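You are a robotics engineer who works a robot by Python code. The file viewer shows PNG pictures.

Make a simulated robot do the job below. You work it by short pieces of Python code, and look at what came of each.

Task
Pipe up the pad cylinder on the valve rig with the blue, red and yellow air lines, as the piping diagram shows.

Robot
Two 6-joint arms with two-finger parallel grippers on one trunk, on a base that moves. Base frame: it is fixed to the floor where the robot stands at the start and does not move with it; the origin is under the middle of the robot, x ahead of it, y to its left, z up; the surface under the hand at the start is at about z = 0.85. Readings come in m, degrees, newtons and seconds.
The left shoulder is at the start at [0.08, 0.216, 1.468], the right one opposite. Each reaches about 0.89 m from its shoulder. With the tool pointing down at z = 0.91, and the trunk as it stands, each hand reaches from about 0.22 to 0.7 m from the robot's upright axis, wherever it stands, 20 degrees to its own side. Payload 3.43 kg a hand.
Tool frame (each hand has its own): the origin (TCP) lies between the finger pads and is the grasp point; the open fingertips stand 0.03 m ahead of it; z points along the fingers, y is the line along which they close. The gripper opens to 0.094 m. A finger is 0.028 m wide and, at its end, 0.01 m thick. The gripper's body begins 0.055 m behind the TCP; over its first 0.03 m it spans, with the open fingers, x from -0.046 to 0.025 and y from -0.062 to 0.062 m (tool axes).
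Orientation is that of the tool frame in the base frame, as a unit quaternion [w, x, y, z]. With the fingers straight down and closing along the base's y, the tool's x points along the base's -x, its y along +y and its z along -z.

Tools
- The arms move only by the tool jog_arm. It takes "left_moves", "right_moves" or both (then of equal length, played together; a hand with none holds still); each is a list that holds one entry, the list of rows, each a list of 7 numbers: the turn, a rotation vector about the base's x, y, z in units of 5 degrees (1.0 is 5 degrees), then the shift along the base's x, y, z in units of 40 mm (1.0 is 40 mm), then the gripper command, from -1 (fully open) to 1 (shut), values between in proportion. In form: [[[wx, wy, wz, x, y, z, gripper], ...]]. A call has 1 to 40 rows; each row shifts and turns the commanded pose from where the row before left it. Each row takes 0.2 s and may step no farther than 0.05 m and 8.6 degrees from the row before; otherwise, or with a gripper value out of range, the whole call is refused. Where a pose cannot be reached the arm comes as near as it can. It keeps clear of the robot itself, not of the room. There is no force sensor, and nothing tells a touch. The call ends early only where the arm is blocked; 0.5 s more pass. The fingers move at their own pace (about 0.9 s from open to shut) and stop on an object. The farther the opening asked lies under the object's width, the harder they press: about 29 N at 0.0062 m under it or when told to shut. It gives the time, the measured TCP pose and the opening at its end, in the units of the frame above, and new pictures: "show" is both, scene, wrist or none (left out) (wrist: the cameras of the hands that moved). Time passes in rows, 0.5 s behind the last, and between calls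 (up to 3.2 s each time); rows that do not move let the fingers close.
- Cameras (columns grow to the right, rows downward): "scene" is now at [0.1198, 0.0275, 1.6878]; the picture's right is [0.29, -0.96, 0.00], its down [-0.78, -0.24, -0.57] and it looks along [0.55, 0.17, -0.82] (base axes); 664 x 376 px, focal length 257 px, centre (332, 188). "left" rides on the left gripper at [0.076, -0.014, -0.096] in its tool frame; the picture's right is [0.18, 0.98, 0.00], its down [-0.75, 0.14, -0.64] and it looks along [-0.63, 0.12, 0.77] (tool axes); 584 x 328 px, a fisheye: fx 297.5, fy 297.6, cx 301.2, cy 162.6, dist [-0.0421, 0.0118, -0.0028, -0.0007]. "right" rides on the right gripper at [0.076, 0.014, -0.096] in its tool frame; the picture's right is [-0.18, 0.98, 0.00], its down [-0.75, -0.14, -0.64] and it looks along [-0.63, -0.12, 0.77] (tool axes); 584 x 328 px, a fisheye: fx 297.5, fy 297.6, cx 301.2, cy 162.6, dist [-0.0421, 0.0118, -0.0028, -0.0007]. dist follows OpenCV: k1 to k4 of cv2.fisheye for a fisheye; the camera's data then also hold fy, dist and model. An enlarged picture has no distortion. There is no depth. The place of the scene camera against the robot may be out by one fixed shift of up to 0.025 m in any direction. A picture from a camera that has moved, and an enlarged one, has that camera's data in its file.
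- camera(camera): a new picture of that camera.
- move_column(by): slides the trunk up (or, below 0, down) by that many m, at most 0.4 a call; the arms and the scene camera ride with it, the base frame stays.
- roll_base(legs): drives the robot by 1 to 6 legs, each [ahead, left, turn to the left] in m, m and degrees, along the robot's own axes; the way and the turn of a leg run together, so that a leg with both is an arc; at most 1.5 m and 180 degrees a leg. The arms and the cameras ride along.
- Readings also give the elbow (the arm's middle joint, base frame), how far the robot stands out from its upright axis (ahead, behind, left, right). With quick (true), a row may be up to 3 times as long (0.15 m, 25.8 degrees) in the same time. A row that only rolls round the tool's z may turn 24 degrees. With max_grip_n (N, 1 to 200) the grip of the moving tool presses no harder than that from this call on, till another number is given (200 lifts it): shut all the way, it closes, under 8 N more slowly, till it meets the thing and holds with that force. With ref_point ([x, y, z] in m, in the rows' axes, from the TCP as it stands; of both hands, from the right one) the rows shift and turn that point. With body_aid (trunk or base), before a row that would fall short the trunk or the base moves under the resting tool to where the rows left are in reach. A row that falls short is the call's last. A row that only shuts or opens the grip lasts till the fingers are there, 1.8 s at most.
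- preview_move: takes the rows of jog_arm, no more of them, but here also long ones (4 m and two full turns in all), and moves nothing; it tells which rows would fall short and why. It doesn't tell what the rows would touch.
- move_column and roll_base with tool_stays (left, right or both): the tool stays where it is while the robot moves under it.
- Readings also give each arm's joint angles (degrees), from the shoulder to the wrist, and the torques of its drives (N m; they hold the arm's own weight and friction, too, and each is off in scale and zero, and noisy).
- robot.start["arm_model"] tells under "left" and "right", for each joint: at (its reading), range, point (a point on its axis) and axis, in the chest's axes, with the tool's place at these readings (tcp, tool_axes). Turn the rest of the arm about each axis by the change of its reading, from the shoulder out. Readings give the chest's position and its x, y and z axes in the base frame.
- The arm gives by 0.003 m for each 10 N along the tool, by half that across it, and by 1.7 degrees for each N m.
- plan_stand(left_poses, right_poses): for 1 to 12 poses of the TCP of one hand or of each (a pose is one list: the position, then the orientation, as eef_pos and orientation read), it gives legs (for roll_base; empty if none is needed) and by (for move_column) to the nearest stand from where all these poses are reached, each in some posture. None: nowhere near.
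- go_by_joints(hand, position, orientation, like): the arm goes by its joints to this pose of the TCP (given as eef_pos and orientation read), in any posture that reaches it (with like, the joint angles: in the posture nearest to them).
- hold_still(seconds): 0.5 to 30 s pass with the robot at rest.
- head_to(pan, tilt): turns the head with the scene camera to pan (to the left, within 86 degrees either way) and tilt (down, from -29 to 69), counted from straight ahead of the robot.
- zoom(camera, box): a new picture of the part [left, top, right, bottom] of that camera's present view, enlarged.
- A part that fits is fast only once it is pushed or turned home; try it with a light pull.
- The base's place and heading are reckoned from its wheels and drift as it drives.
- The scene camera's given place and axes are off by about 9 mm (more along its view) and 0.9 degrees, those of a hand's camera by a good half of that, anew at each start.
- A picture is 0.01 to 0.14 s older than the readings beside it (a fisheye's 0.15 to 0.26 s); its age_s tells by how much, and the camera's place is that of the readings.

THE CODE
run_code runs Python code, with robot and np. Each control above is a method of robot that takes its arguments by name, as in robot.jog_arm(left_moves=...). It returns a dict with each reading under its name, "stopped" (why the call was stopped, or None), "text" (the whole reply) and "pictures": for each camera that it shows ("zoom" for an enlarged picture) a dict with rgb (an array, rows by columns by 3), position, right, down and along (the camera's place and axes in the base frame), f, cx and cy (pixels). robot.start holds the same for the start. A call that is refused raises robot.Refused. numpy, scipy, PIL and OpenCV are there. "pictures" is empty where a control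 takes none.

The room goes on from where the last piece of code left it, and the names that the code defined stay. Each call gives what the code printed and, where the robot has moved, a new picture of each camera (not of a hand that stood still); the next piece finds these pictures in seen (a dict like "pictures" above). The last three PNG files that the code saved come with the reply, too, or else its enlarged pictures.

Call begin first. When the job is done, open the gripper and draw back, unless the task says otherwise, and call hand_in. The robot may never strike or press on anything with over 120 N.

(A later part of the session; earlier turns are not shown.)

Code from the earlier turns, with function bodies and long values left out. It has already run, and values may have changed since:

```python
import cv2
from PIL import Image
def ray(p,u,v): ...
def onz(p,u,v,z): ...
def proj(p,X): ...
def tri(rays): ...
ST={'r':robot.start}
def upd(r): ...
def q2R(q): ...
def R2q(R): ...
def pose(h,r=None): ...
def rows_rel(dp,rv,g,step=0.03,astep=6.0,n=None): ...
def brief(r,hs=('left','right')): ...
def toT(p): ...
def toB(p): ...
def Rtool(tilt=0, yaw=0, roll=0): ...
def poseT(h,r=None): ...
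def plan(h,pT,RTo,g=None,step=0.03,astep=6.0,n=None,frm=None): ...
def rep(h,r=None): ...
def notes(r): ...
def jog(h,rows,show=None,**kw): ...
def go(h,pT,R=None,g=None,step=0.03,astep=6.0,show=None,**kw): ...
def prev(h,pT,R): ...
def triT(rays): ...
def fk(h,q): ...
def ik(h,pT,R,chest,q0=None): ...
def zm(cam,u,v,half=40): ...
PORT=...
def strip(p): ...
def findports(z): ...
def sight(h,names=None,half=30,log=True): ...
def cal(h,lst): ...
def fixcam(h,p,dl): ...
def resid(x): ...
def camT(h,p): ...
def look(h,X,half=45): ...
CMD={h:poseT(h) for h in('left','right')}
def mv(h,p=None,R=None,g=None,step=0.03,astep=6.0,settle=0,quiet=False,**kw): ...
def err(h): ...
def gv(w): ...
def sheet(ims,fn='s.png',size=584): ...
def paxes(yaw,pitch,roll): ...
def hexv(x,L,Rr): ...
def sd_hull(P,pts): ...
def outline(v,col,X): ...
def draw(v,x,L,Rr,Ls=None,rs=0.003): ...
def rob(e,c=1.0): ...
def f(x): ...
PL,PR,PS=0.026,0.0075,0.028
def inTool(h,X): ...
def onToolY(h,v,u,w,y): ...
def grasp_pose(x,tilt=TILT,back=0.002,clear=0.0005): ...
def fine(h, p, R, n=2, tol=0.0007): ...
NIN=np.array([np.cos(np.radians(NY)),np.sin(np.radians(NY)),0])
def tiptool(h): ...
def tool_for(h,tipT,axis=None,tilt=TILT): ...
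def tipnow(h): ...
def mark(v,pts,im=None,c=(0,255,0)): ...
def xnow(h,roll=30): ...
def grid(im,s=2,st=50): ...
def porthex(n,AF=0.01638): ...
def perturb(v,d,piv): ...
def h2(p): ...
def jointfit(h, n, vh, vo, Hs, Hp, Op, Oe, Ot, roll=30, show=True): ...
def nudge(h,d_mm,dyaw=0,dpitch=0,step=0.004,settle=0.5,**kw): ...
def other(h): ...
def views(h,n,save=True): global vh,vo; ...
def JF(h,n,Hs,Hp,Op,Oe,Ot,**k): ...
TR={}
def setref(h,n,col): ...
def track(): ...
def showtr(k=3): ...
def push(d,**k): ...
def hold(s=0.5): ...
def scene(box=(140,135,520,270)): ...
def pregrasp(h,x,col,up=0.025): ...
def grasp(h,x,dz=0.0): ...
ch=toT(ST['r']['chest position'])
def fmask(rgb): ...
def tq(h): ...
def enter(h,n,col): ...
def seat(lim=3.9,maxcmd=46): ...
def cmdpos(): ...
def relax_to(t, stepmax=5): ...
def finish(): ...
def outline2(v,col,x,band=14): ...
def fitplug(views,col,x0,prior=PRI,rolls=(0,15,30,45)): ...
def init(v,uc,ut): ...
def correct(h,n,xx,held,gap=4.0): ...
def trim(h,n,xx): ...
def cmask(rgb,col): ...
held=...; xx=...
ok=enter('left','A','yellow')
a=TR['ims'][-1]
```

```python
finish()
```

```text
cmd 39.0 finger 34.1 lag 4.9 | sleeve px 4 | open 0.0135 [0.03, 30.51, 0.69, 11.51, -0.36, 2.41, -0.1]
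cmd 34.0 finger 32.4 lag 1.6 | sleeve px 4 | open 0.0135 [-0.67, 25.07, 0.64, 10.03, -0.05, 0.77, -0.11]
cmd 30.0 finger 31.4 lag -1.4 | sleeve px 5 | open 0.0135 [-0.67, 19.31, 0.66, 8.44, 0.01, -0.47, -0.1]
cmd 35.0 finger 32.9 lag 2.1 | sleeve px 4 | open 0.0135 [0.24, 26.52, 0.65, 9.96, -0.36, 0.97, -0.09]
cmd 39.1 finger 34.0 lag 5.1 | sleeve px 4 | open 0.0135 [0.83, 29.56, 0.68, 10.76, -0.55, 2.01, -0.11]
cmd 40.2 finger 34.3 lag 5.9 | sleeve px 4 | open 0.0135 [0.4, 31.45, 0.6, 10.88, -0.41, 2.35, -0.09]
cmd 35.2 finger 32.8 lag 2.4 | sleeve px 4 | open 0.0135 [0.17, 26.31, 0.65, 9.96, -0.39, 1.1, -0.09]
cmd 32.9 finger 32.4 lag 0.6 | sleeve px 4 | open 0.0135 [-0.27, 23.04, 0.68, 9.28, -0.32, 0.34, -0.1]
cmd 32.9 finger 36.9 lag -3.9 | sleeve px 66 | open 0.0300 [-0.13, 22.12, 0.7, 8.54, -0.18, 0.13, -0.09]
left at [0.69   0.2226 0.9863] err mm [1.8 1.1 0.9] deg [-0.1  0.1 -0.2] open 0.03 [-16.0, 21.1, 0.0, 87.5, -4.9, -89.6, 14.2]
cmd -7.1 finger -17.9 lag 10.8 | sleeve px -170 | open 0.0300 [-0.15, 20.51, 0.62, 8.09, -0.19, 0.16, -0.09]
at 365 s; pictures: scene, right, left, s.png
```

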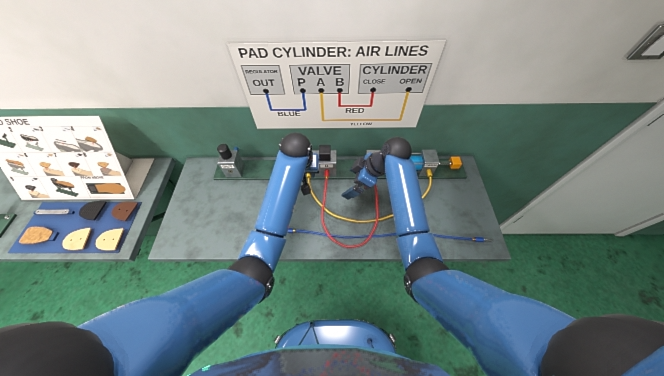

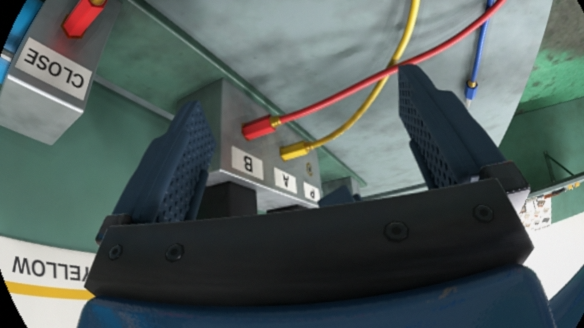

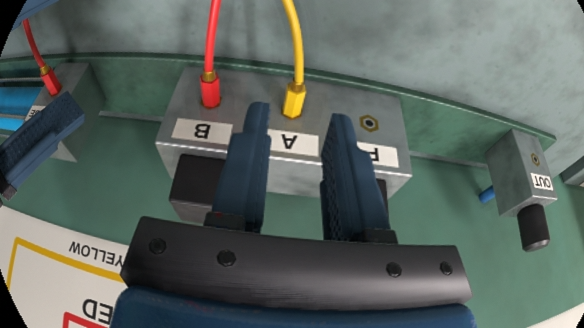

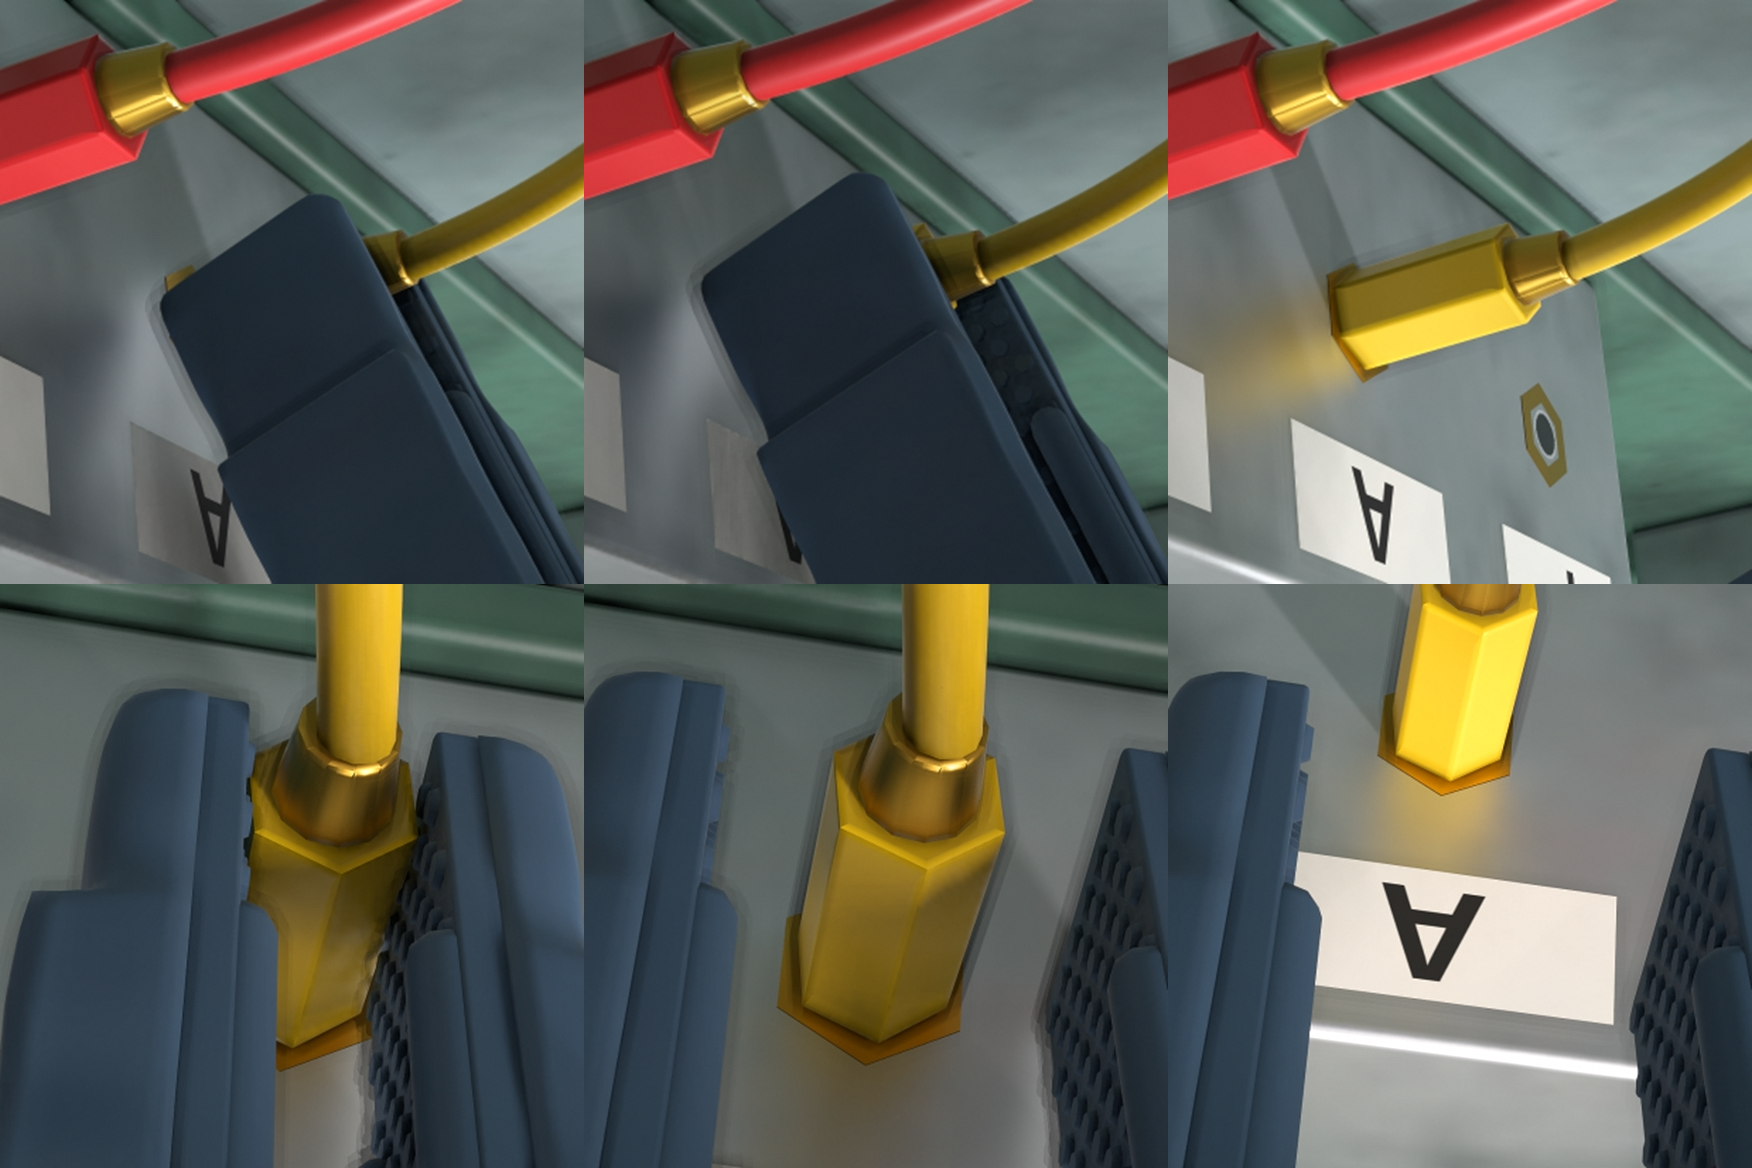

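```python
mv('right',[0.60,-0.12,1.02],Rtool(28,20),quiet=True)
mv('left',[0.60,0.26,1.0],Rtool(22,0),g=gv(0.032),quiet=True)
X=np.array([0.54,0.287,0.857])
for pp,a in [([0.54,0.275,0.883],(20,88,0)),([0.54,0.275,0.913],(20,88,0)),([0.54,0.45,0.913],(20,88,0)),([0.54,0.64,0.93],(20,88,0)),([0.56,0.68,1.05],(35,70,0)),([0.58,0.70,1.15],(45,55,0)),([0.60,0.70,1.2],(50,50,0))]:
    print(pp,ik('left',np.array(pp),Rtool(*a),ch))
mv('left',X+[-0.03,-0.02,0.10],Rtool(20,35),settle=0.5)
V=[look('left',X,60)]
sheet([mark(v,[X]) for v in V])
```

```text
[0.54, 0.275, 0.883] (array([ -22.,    8.,   88.,  -19., -102.,  107.]), 0.0)
[0.54, 0.275, 0.913] (array([ -22.,    8.,   93.,  -20., -107.,  105.]), 0.0)
[0.54, 0.45, 0.913] (array([  4.,   4.,  98., -20., -99.,  80.]), 0.0)
[0.54, 0.64, 0.93] (array([ 30.,  13.,  90., -17., -91.,  56.]), 0.0)
[0.56, 0.68, 1.05] (array([ 31.,  14., 105., -21., -91.,  33.]), 0.0)
[0.58, 0.7, 1.15] (array([ 34.,  18., 115., -15., -90.,  15.]), 0.0)
[0.6, 0.7, 1.2] (array([ 34.,  22., 117., -12., -91.,  11.]), 0.0)
left at [0.5102 0.2693 0.9588] err mm [0.2 2.3 1.8] deg [-0.  -0.1 -0.1] open 0.0325 [-23.4, -4.6, 0.0, 115.3, -17.1, -99.5, 53.7]
at 371 s; pictures: scene, right, left, s.png
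```

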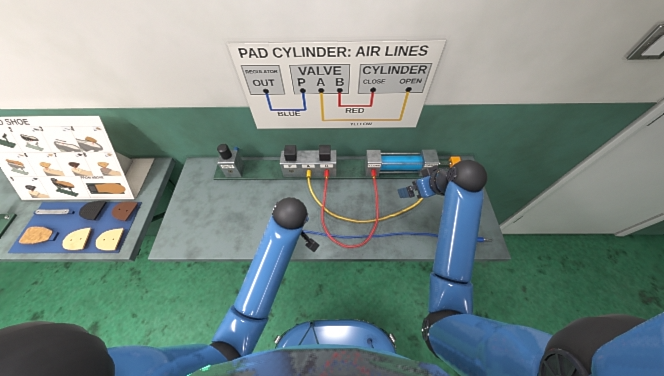

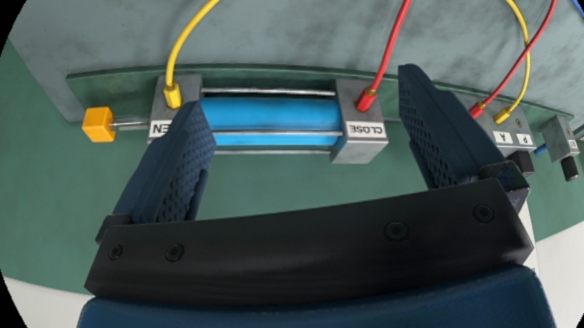

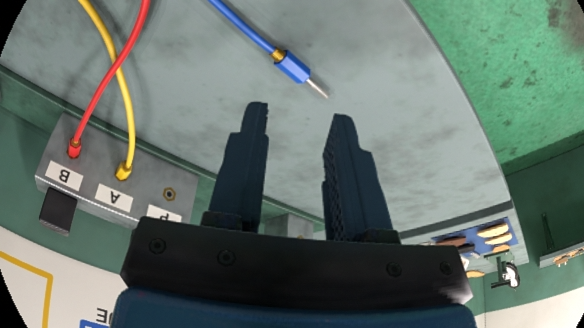

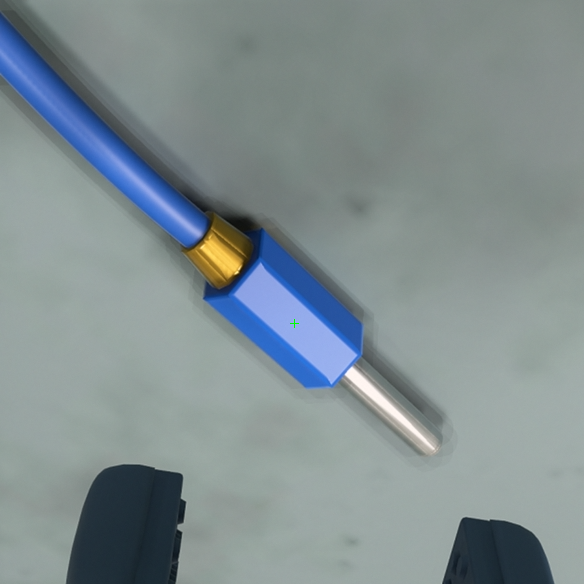

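```python
def cmask(rgb,col):
    hsv=cv2.cvtColor(cv2.GaussianBlur(rgb,(0,0),0.8),cv2.COLOR_RGB2HSV).astype(int);H,S,Vv=hsv[...,0],hsv[...,1],hsv[...,2]
    if col=='red': m=((H<8)|(H>170))&(S>120)&(Vv>45)
    if col=='yellow': m=(H>18)&(H<33)&(S>80)&(Vv>70)
    if col=='blue': m=(H>103)&(H<124)&(((S>125)&(Vv>55))|((S>55)&(Vv>150)))
    return m
CMD['left']=(CMD['left'][0]+np.array([0.4,0.9,0.6])/1000,CMD['left'][1])
x1=fitplug([V[0]],'blue',init(V[0],(286,310),(428,445)))
v,x2=pregrasp('left',x1,'blue')
sheet([draw(V[0],x1,PL,PR,PS),draw(v,x2,PL,PR,PS)])
```

```text
plug [ 0.5394  0.2844  0.8572 85.8043  0.0162 28.5353] cost 3.3 [155]
left at [0.5377 0.2694 0.9069] err mm [-0.6 -0.8 -1.6] deg [ 0.3 -0.1 -0.3] open 0.0325 [-22.9, 7.4, 0.0, 92.4, -20.0, -105.2, 103.8]
plug [ 0.538   0.285   0.857  86.3108 -0.0014 30.6989] cost 3.9 [222]
at 374 s; pictures: scene, left, s.png
```

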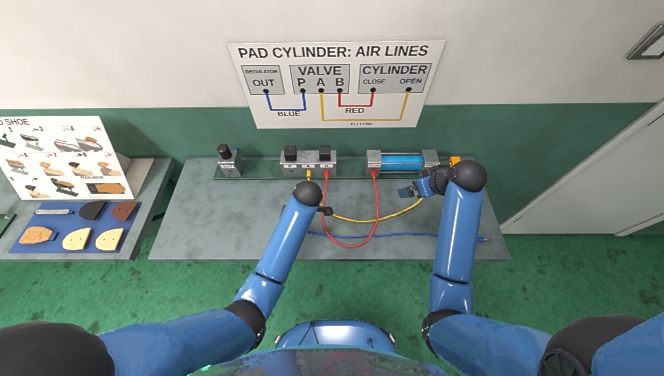

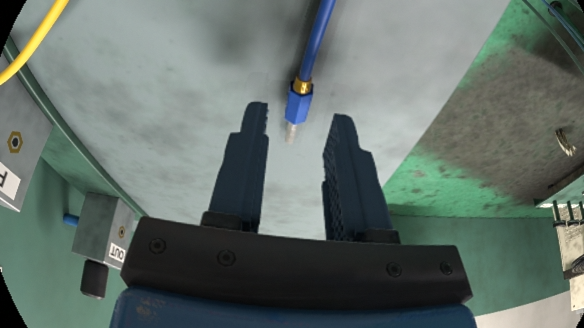

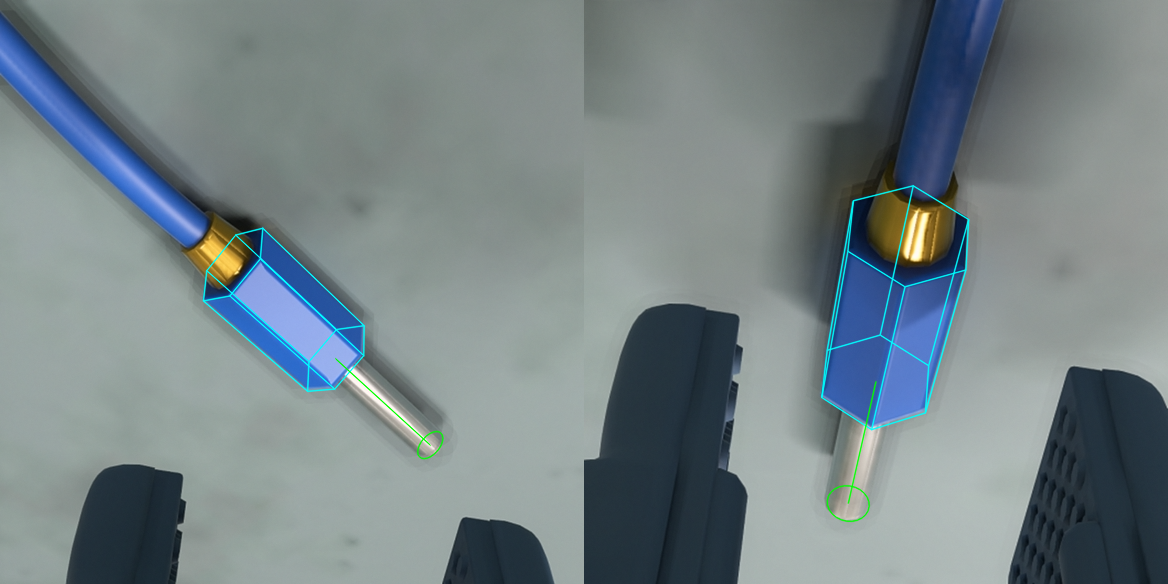

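```python
xm=(x1+x2)/2;xm[2]=0.857
grasp('left',xm)
mv('right',[0.60,-0.27,1.02],Rtool(28,10),quiet=True)
mv('left',[0.535,0.56,0.913],Rtool(20,88),step=0.015,settle=0.5)
a=scene((200,150,500,275));Image.fromarray(a['rgb']).save('a.png')
```

```text
left at [0.5377 0.2704 0.8842] err mm [-0.  -0.1  1.2] deg [-0.  -0.1 -0.3] open 0.0325 [-22.5, 7.3, 0.0, 88.3, -19.4, -101.3, 105.4]
[-0.13, 13.8, 0.69, 7.98, -0.42, -0.21, -0.1]
left at [0.5392 0.2704 0.8832] err mm [ 1.5 -0.1  0.2] deg [-0.  -0.1 -0.3] open 0.0136 [-22.5, 7.3, 0.0, 88.2, -19.4, -101.2, 105.4]
left at [0.5384 0.2688 0.9135] err mm [ 0.7 -1.7  0.5] deg [-0.  -0.1 -0.3] open 0.0136 [-22.6, 7.4, 0.0, 93.5, -19.8, -106.3, 103.6]
[-0.01, 13.89, 0.64, 7.94, -0.43, -0.18, -0.11]
(array([-0.0045, -0.    ,  0.0293]), array([-0.9397, -0.    ,  0.342 ]))
left at [0.5351 0.558  0.9131] err mm [ 0.1 -2.   0.1] deg [ 0.1  0.  -0.2] open 0.0136 [19.6, 6.3, 0.0, 94.7, -18.6, -93.0, 65.8]
at 385 s; pictures: scene, right, left, s.png, a.png
```

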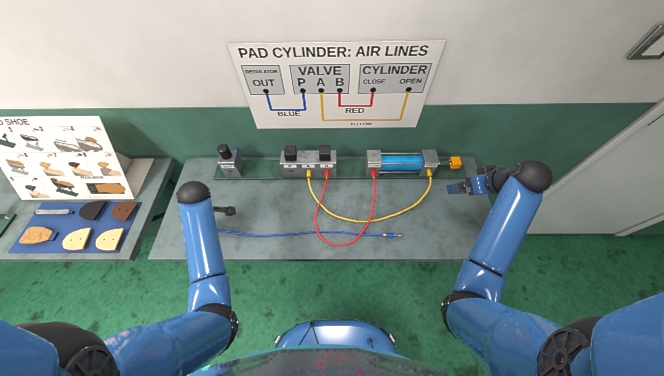

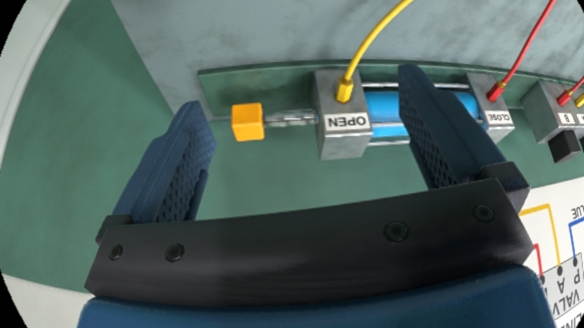

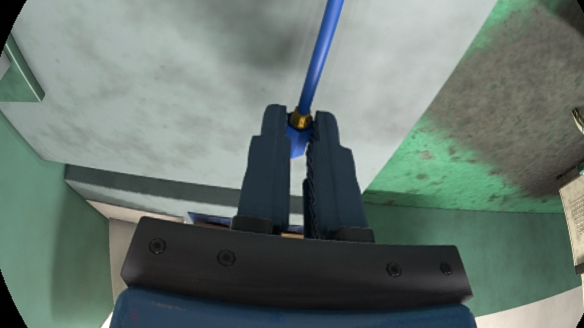

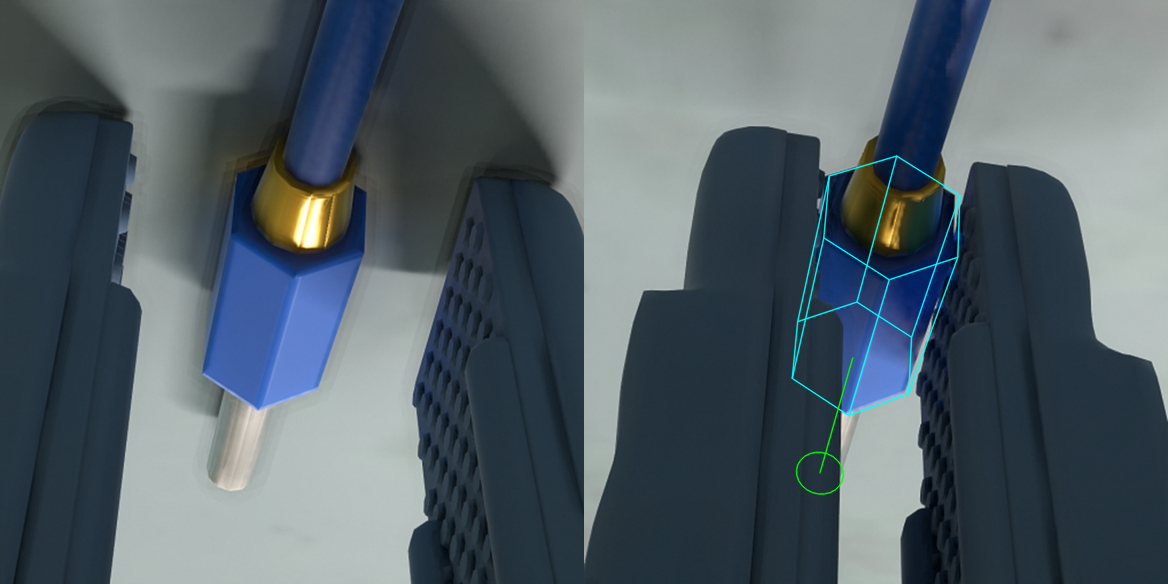

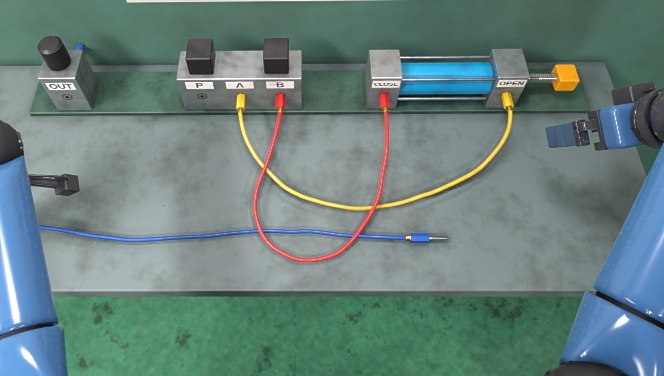

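```python
ims=[]
for pp,a in [([0.535,0.65,0.925],(20,85)),([0.535,0.69,0.96],(25,80))]:
    mv('left',pp,Rtool(*a),step=0.01,settle=0.5);print(ST['r']['left_joint torques'])
    ims.append(scene((250,160,430,262))['rgb'])
Image.fromarray(np.vstack(ims)).save('s.png')
```

```text
left at [0.5352 0.6504 0.925 ] err mm [0.2 0.4 0. ] deg [ 0.2 -0.4 -0.1] open 0.0136 [31.4, 12.0, 0.0, 89.5, -16.0, -88.8, 52.0]
[-0.08, 16.02, 0.61, 8.42, -0.39, 0.07, -0.09]
left at [0.5357 0.6896 0.9598] err mm [ 0.7 -0.4 -0.2] deg [-0.1 -0.3 -0.3] open 0.0136 [34.8, 13.8, 0.0, 92.2, -17.3, -87.7, 42.9]
[-0.14, 17.12, 0.58, 8.54, -0.4, 0.16, -0.08]
at 390 s; pictures: scene, left, s.png
```

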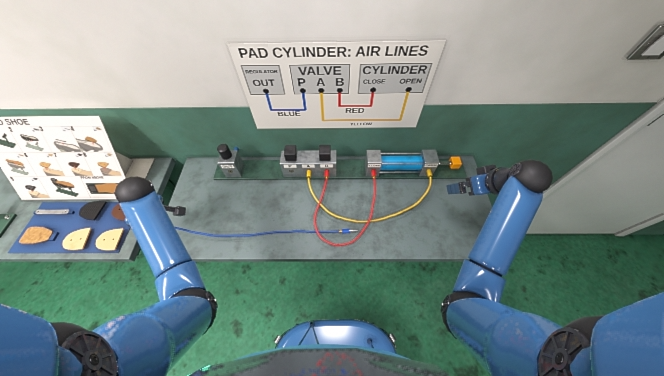

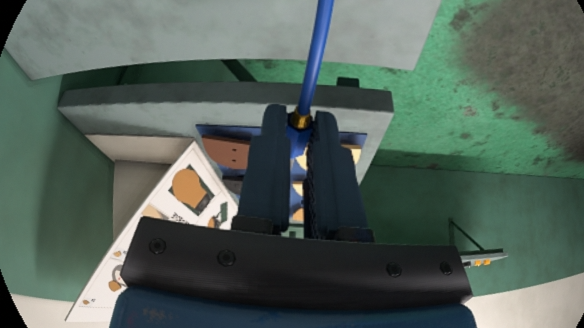

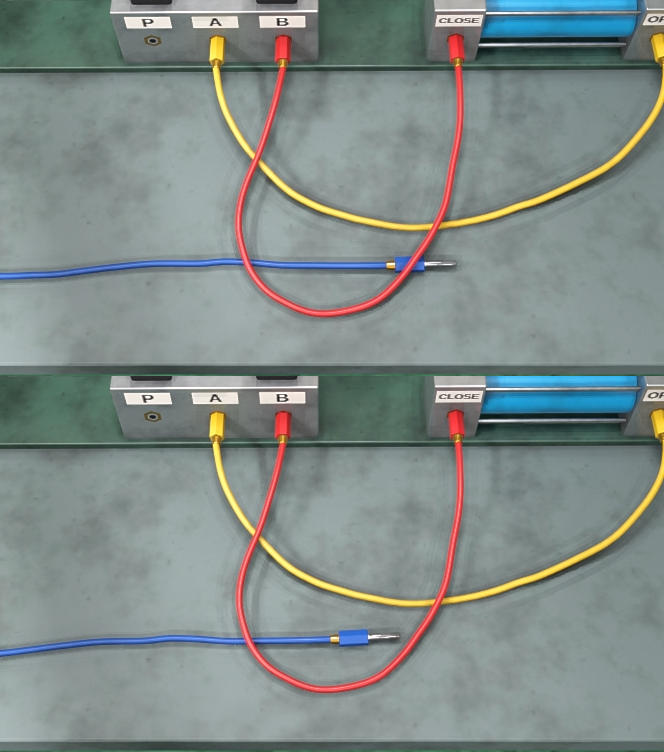

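```python
ims=[]
for pp,a in [([0.53,0.72,1.06],(35,75)),([0.53,0.73,1.13],(45,70)),([0.53,0.74,1.19],(52,70))]:
    print(ik('left',np.array(pp),Rtool(*a),ch))
    if not mv('left',pp,Rtool(*a),step=0.01,astep=3,settle=0.5): break
    print(ST['r']['left_joint torques'])
    ims.append(scene((220,160,400,262))['rgb'])
Image.fromarray(np.vstack(ims)).save('s.png')
```

```text
(array([ 37.,  15., 106., -21., -92.,  32.]), 0.0)
left at [0.5294 0.7191 1.0596] err mm [-0.6 -0.9 -0.4] deg [-0.1 -0.2  0. ] open 0.0136 [36.7, 15.0, 0.0, 105.8, -20.7, -91.7, 32.3]
[-0.03, 17.36, 0.62, 8.18, -0.4, 0.35, -0.1]
(array([ 37.,  16., 115., -23., -90.,  25.]), 0.0)
left at [0.5303 0.7301 1.1306] err mm [0.3 0.1 0.6] deg [ 0.2 -0.1 -0.2] open 0.0136 [36.7, 15.4, 0.0, 114.8, -22.7, -90.0, 24.7]
[0.02, 16.98, 0.66, 7.67, -0.42, 0.49, -0.09]
(array([ 37.,  19., 119., -26., -91.,  22.]), 0.0)
left at [0.5293 0.7406 1.1891] err mm [-0.7  0.6 -0.9] deg [-0.1 -0.  -0.3] open 0.0136 [36.7, 18.5, 0.0, 119.1, -25.5, -90.6, 21.6]
[-0.12, 17.27, 0.74, 7.26, -0.39, 0.54, -0.08]
at 398 s; pictures: scene, left, s.png
```

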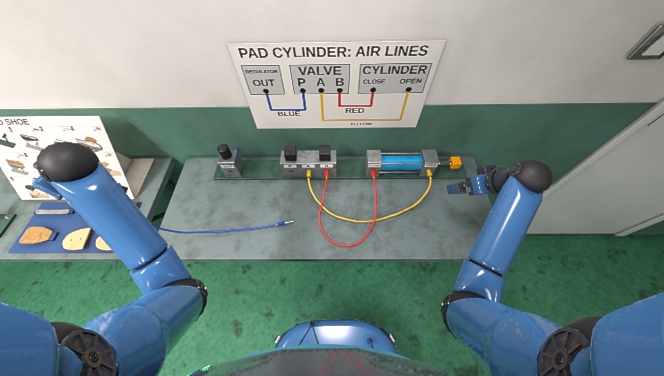

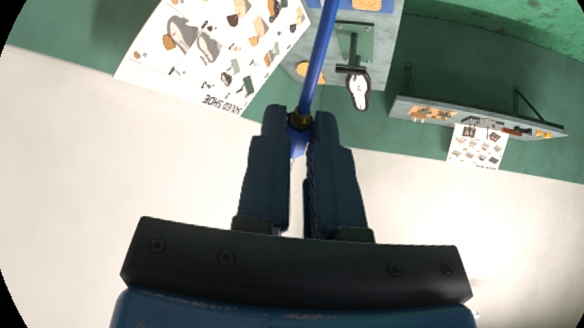

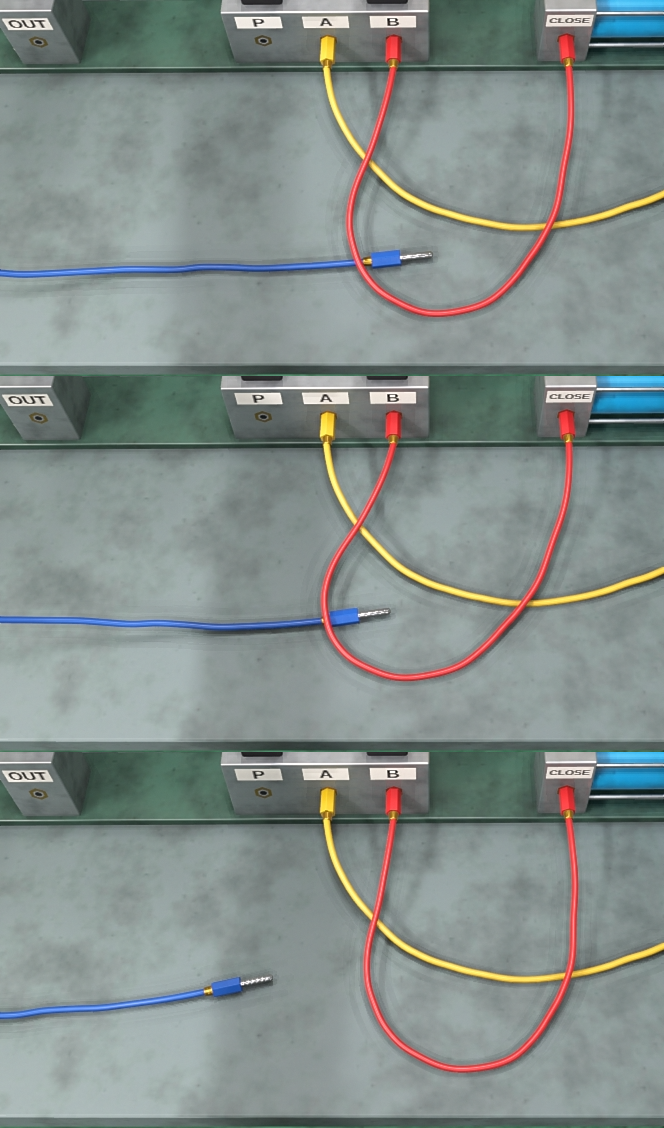

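```python
ims=[]
for pp,a in [([0.56,0.66,1.11],(42,40)),([0.60,0.58,1.03],(30,10)),([0.645,0.52,0.96],(22,0))]:
    if not mv('left',pp,Rtool(*a),step=0.015,astep=4,settle=0.5): break
    ims.append(scene((150,140,400,270))['rgb'])
Image.fromarray(np.vstack(ims)).save('s.png')
```

```text
left at [0.5608 0.661  1.1082] err mm [ 0.8  1.  -1.8] deg [ 0.  -0.3 -0.1] open 0.0136 [36.3, 9.8, 0.0, 119.9, -2.4, -87.5, 2.9]
left at [0.6003 0.5793 1.0295] err mm [ 0.3 -0.7 -0.5] deg [-0.  -0.2  0.2] open 0.0136 [31.4, 10.2, 0.0, 108.3, 10.7, -90.3, -18.7]
left at [0.6456 0.5195 0.9575] err mm [ 0.6 -0.5 -2.5] deg [-0.  -0.3  0.1] open 0.0136 [21.8, 14.1, 0.0, 92.2, 8.2, -85.5, -21.0]
at 406 s; pictures: scene, left, s.png
```

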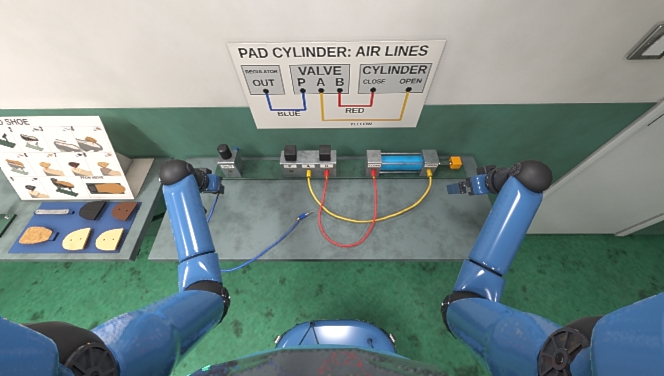

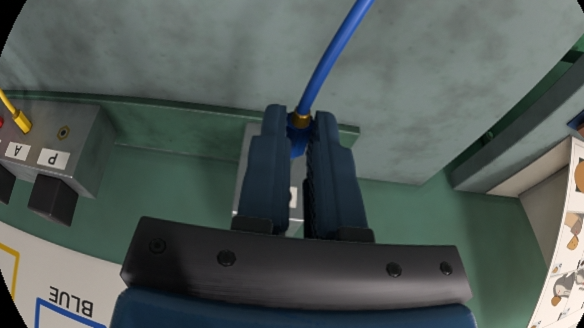

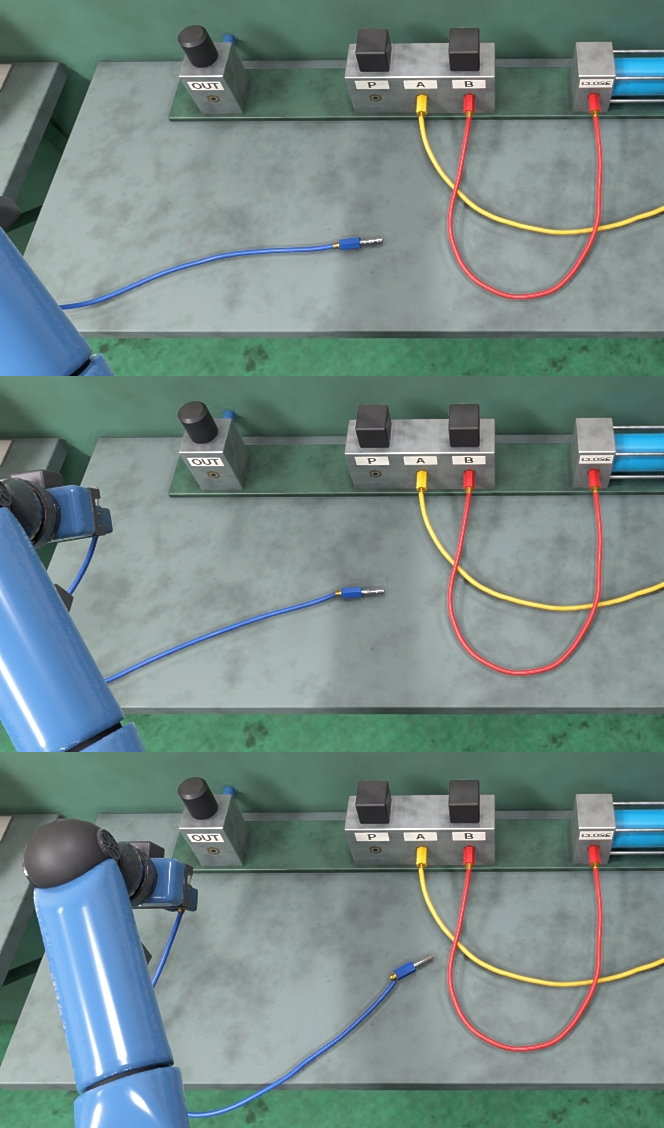

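```python
p,R=tool_for('left',PORT['OUT']-0.025*NIN)
mv('left',p+[0,0,0.01],R,step=0.01,quiet=True)
mv('left',p,R,step=0.008,settle=0.5)
print(ik('right',np.array([0.66,0.355,0.968]),Rtool(30,72),ch))
mv('right',[0.60,0.10,1.03],Rtool(28,45),g=-1.0,quiet=True)
mv('right',[0.63,0.30,1.0],Rtool(30,72),quiet=True)
mv('right',[0.66,0.355,0.968],Rtool(30,72),settle=0.5)
vo=look('right',PORT['OUT']-0.02*NIN,45)
sheet([mark(vo,[PORT['OUT']],draw(vo,xnow('left'),PL,PR,PS))],size=800)
```

```text
left at [0.677  0.5122 0.9246] err mm [-0.5 -0.4 -1.4] deg [-0.1 -0.4  0. ] open 0.0136 [19.6, 19.1, 0.0, 79.3, 7.2, -79.4, -20.7]
(array([-36.,  39.,  52.,  19., -67., -40.]), 0.0)
right at [0.6614 0.356  0.9661] err mm [ 1.4  1.  -1.9] deg [-0.1 -0.2  0.1] open 0.0943 [-35.4, 39.5, 0.0, 50.6, 18.9, -66.4, -40.7]
at 416 s; pictures: scene, right, left, s.png
```

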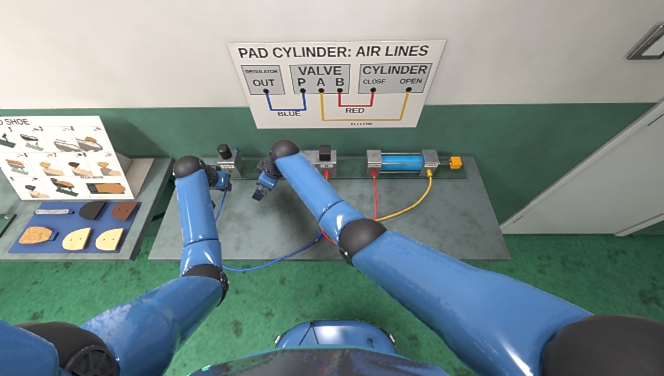

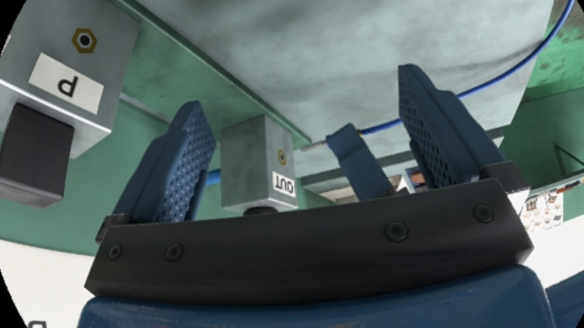

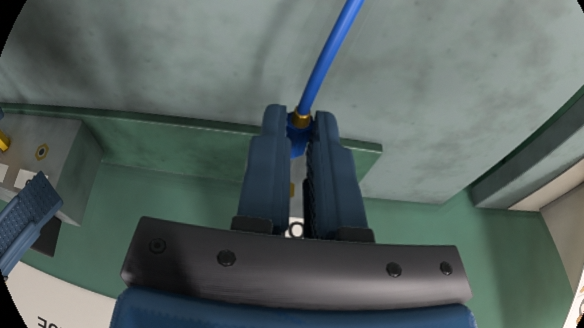

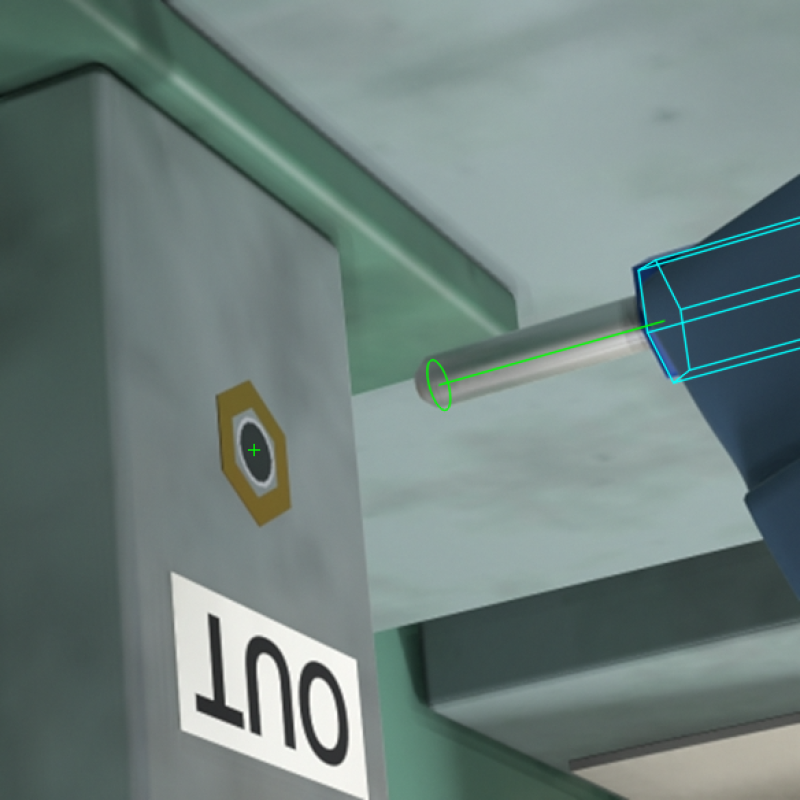

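```python
nudge('left',[16,0,1.5],step=0.006)
Image.fromarray(scene((220,180,400,282))['rgb']).save('s.png')
views('left','OUT')
```

```text
left at [0.6935 0.5131 0.9267] err mm [ 0.   0.7 -0.8] deg [-0.1 -0.4  0. ] open 0.0136 [18.9, 21.7, 0.0, 75.8, 7.0, -78.3, -20.1]
at 418 s; pictures: scene, left, s.png, a.png, b.png
```

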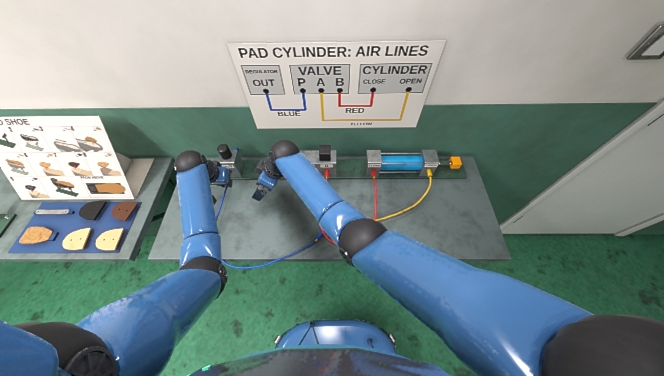

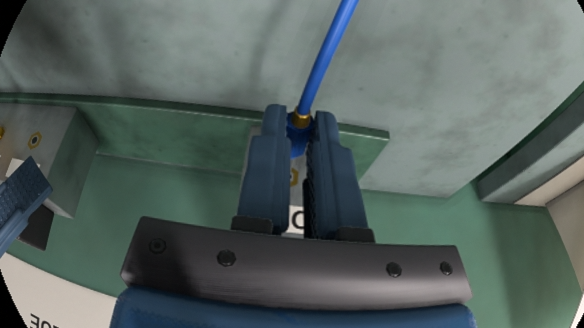

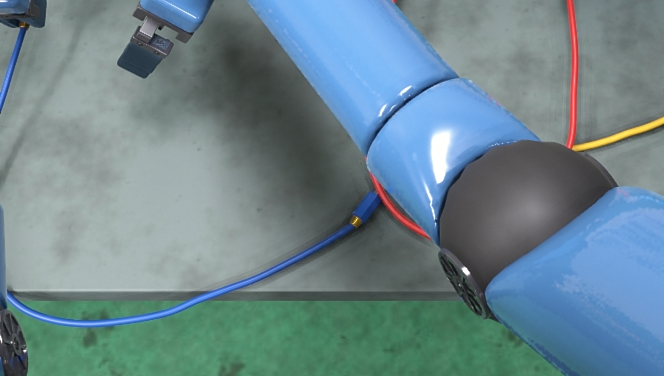

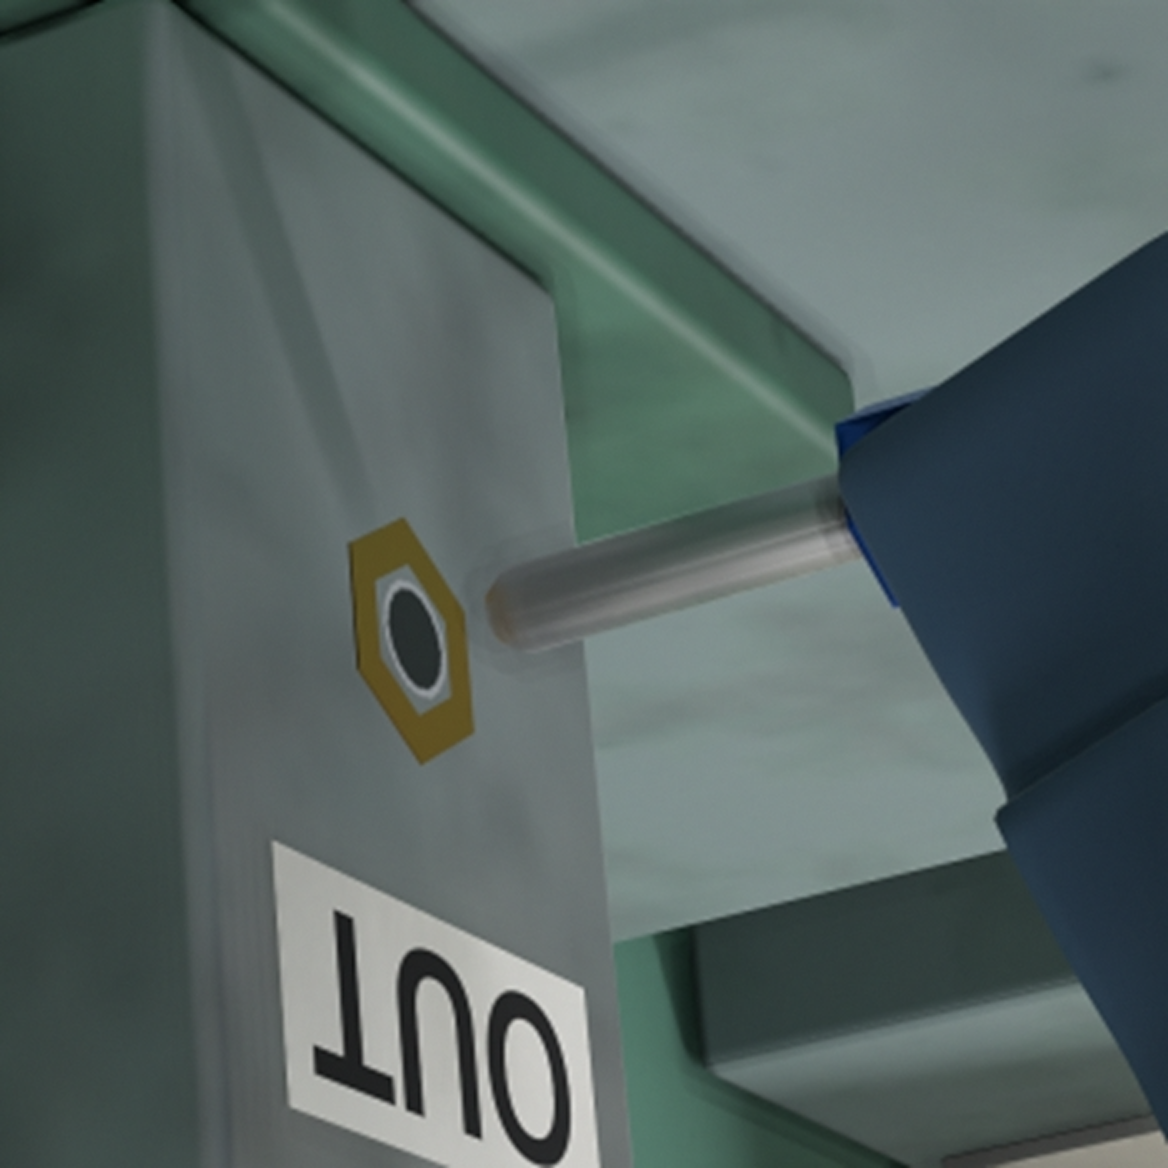

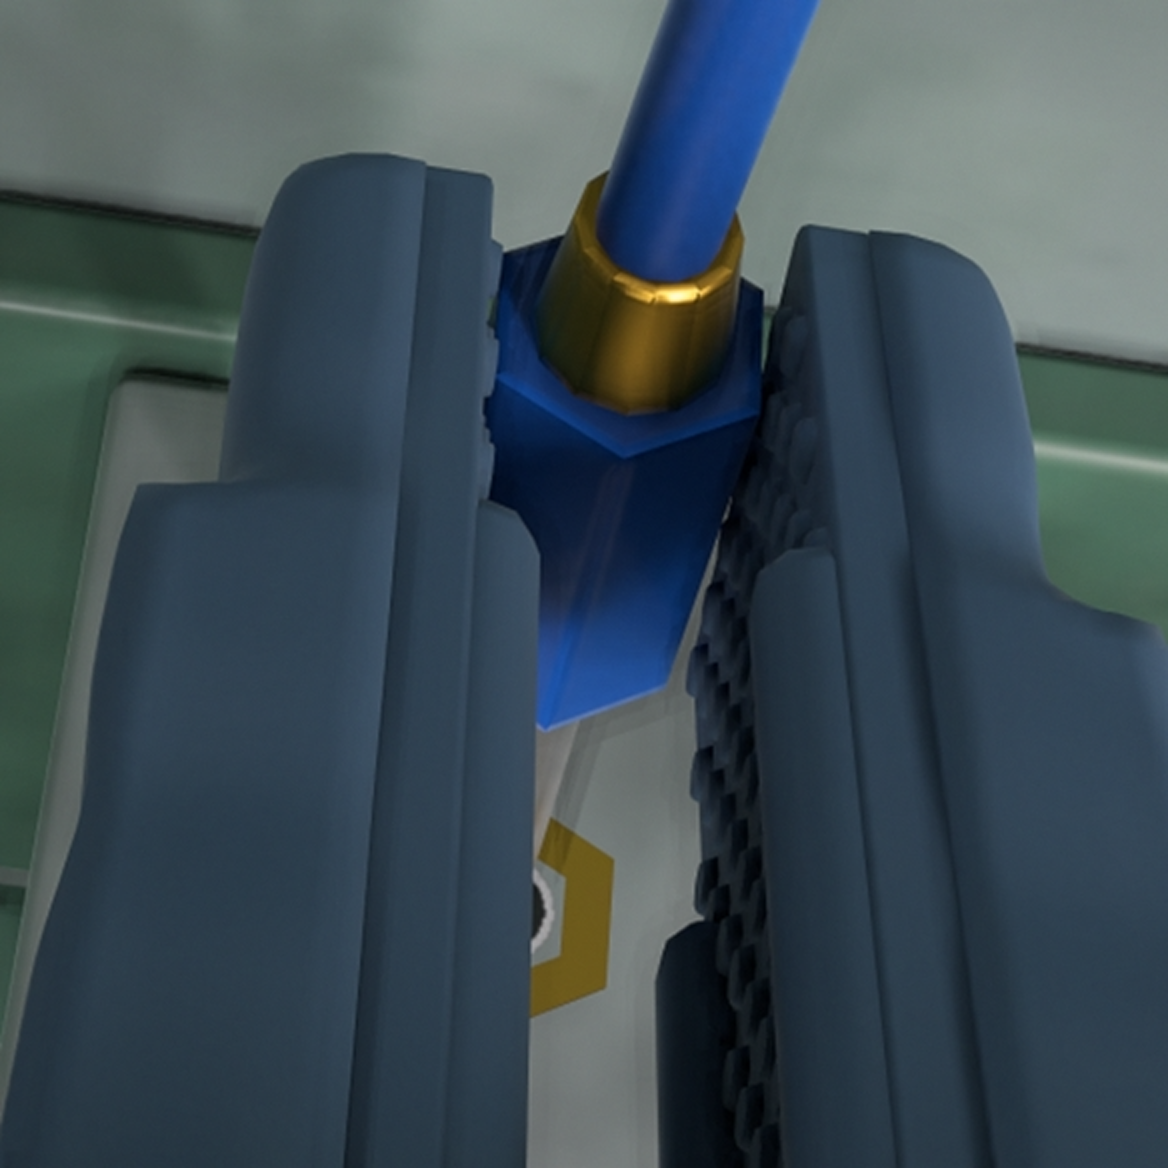

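```python
xx,held=JF('left','OUT',{1:(625,456),0:(757,413),5:(763,290),2:(499,374),7:(547,729),6:(665,684)},{5:(613,859),0:(606,987)},(414,639),[(836,473),(577,546),(860,556),(582,638)],(516,609),roll=30,show=False)
correct('left','OUT',xx,held)
views('left','OUT')
```

```text
cost 3.7 tip-port mm [-8.75 -1.04  0.41] yaw,pitch,roll [ 0.04  0.68 29.8 ] dims [25.6612  7.3186  3.0101]
 holder corr [ 0.0004 -0.0006  0.0005  0.0089 -0.0557 -0.0256] obs corr [ 0.     -0.     -0.0002 -0.0192  0.0292 -0.0061]
 held (array([-0.0037, -0.0012,  0.0305]), array([-0.9411,  0.0006,  0.3381]))
left at [0.6978 0.5124 0.9256] err mm [-0.7 -0.9 -2. ] deg [-0.1 -0.4 -0.1] open 0.0136 [18.6, 23.0, 0.0, 73.9, 6.8, -78.2, -19.9]
at 419 s; pictures: scene, left, a.png, b.png
```

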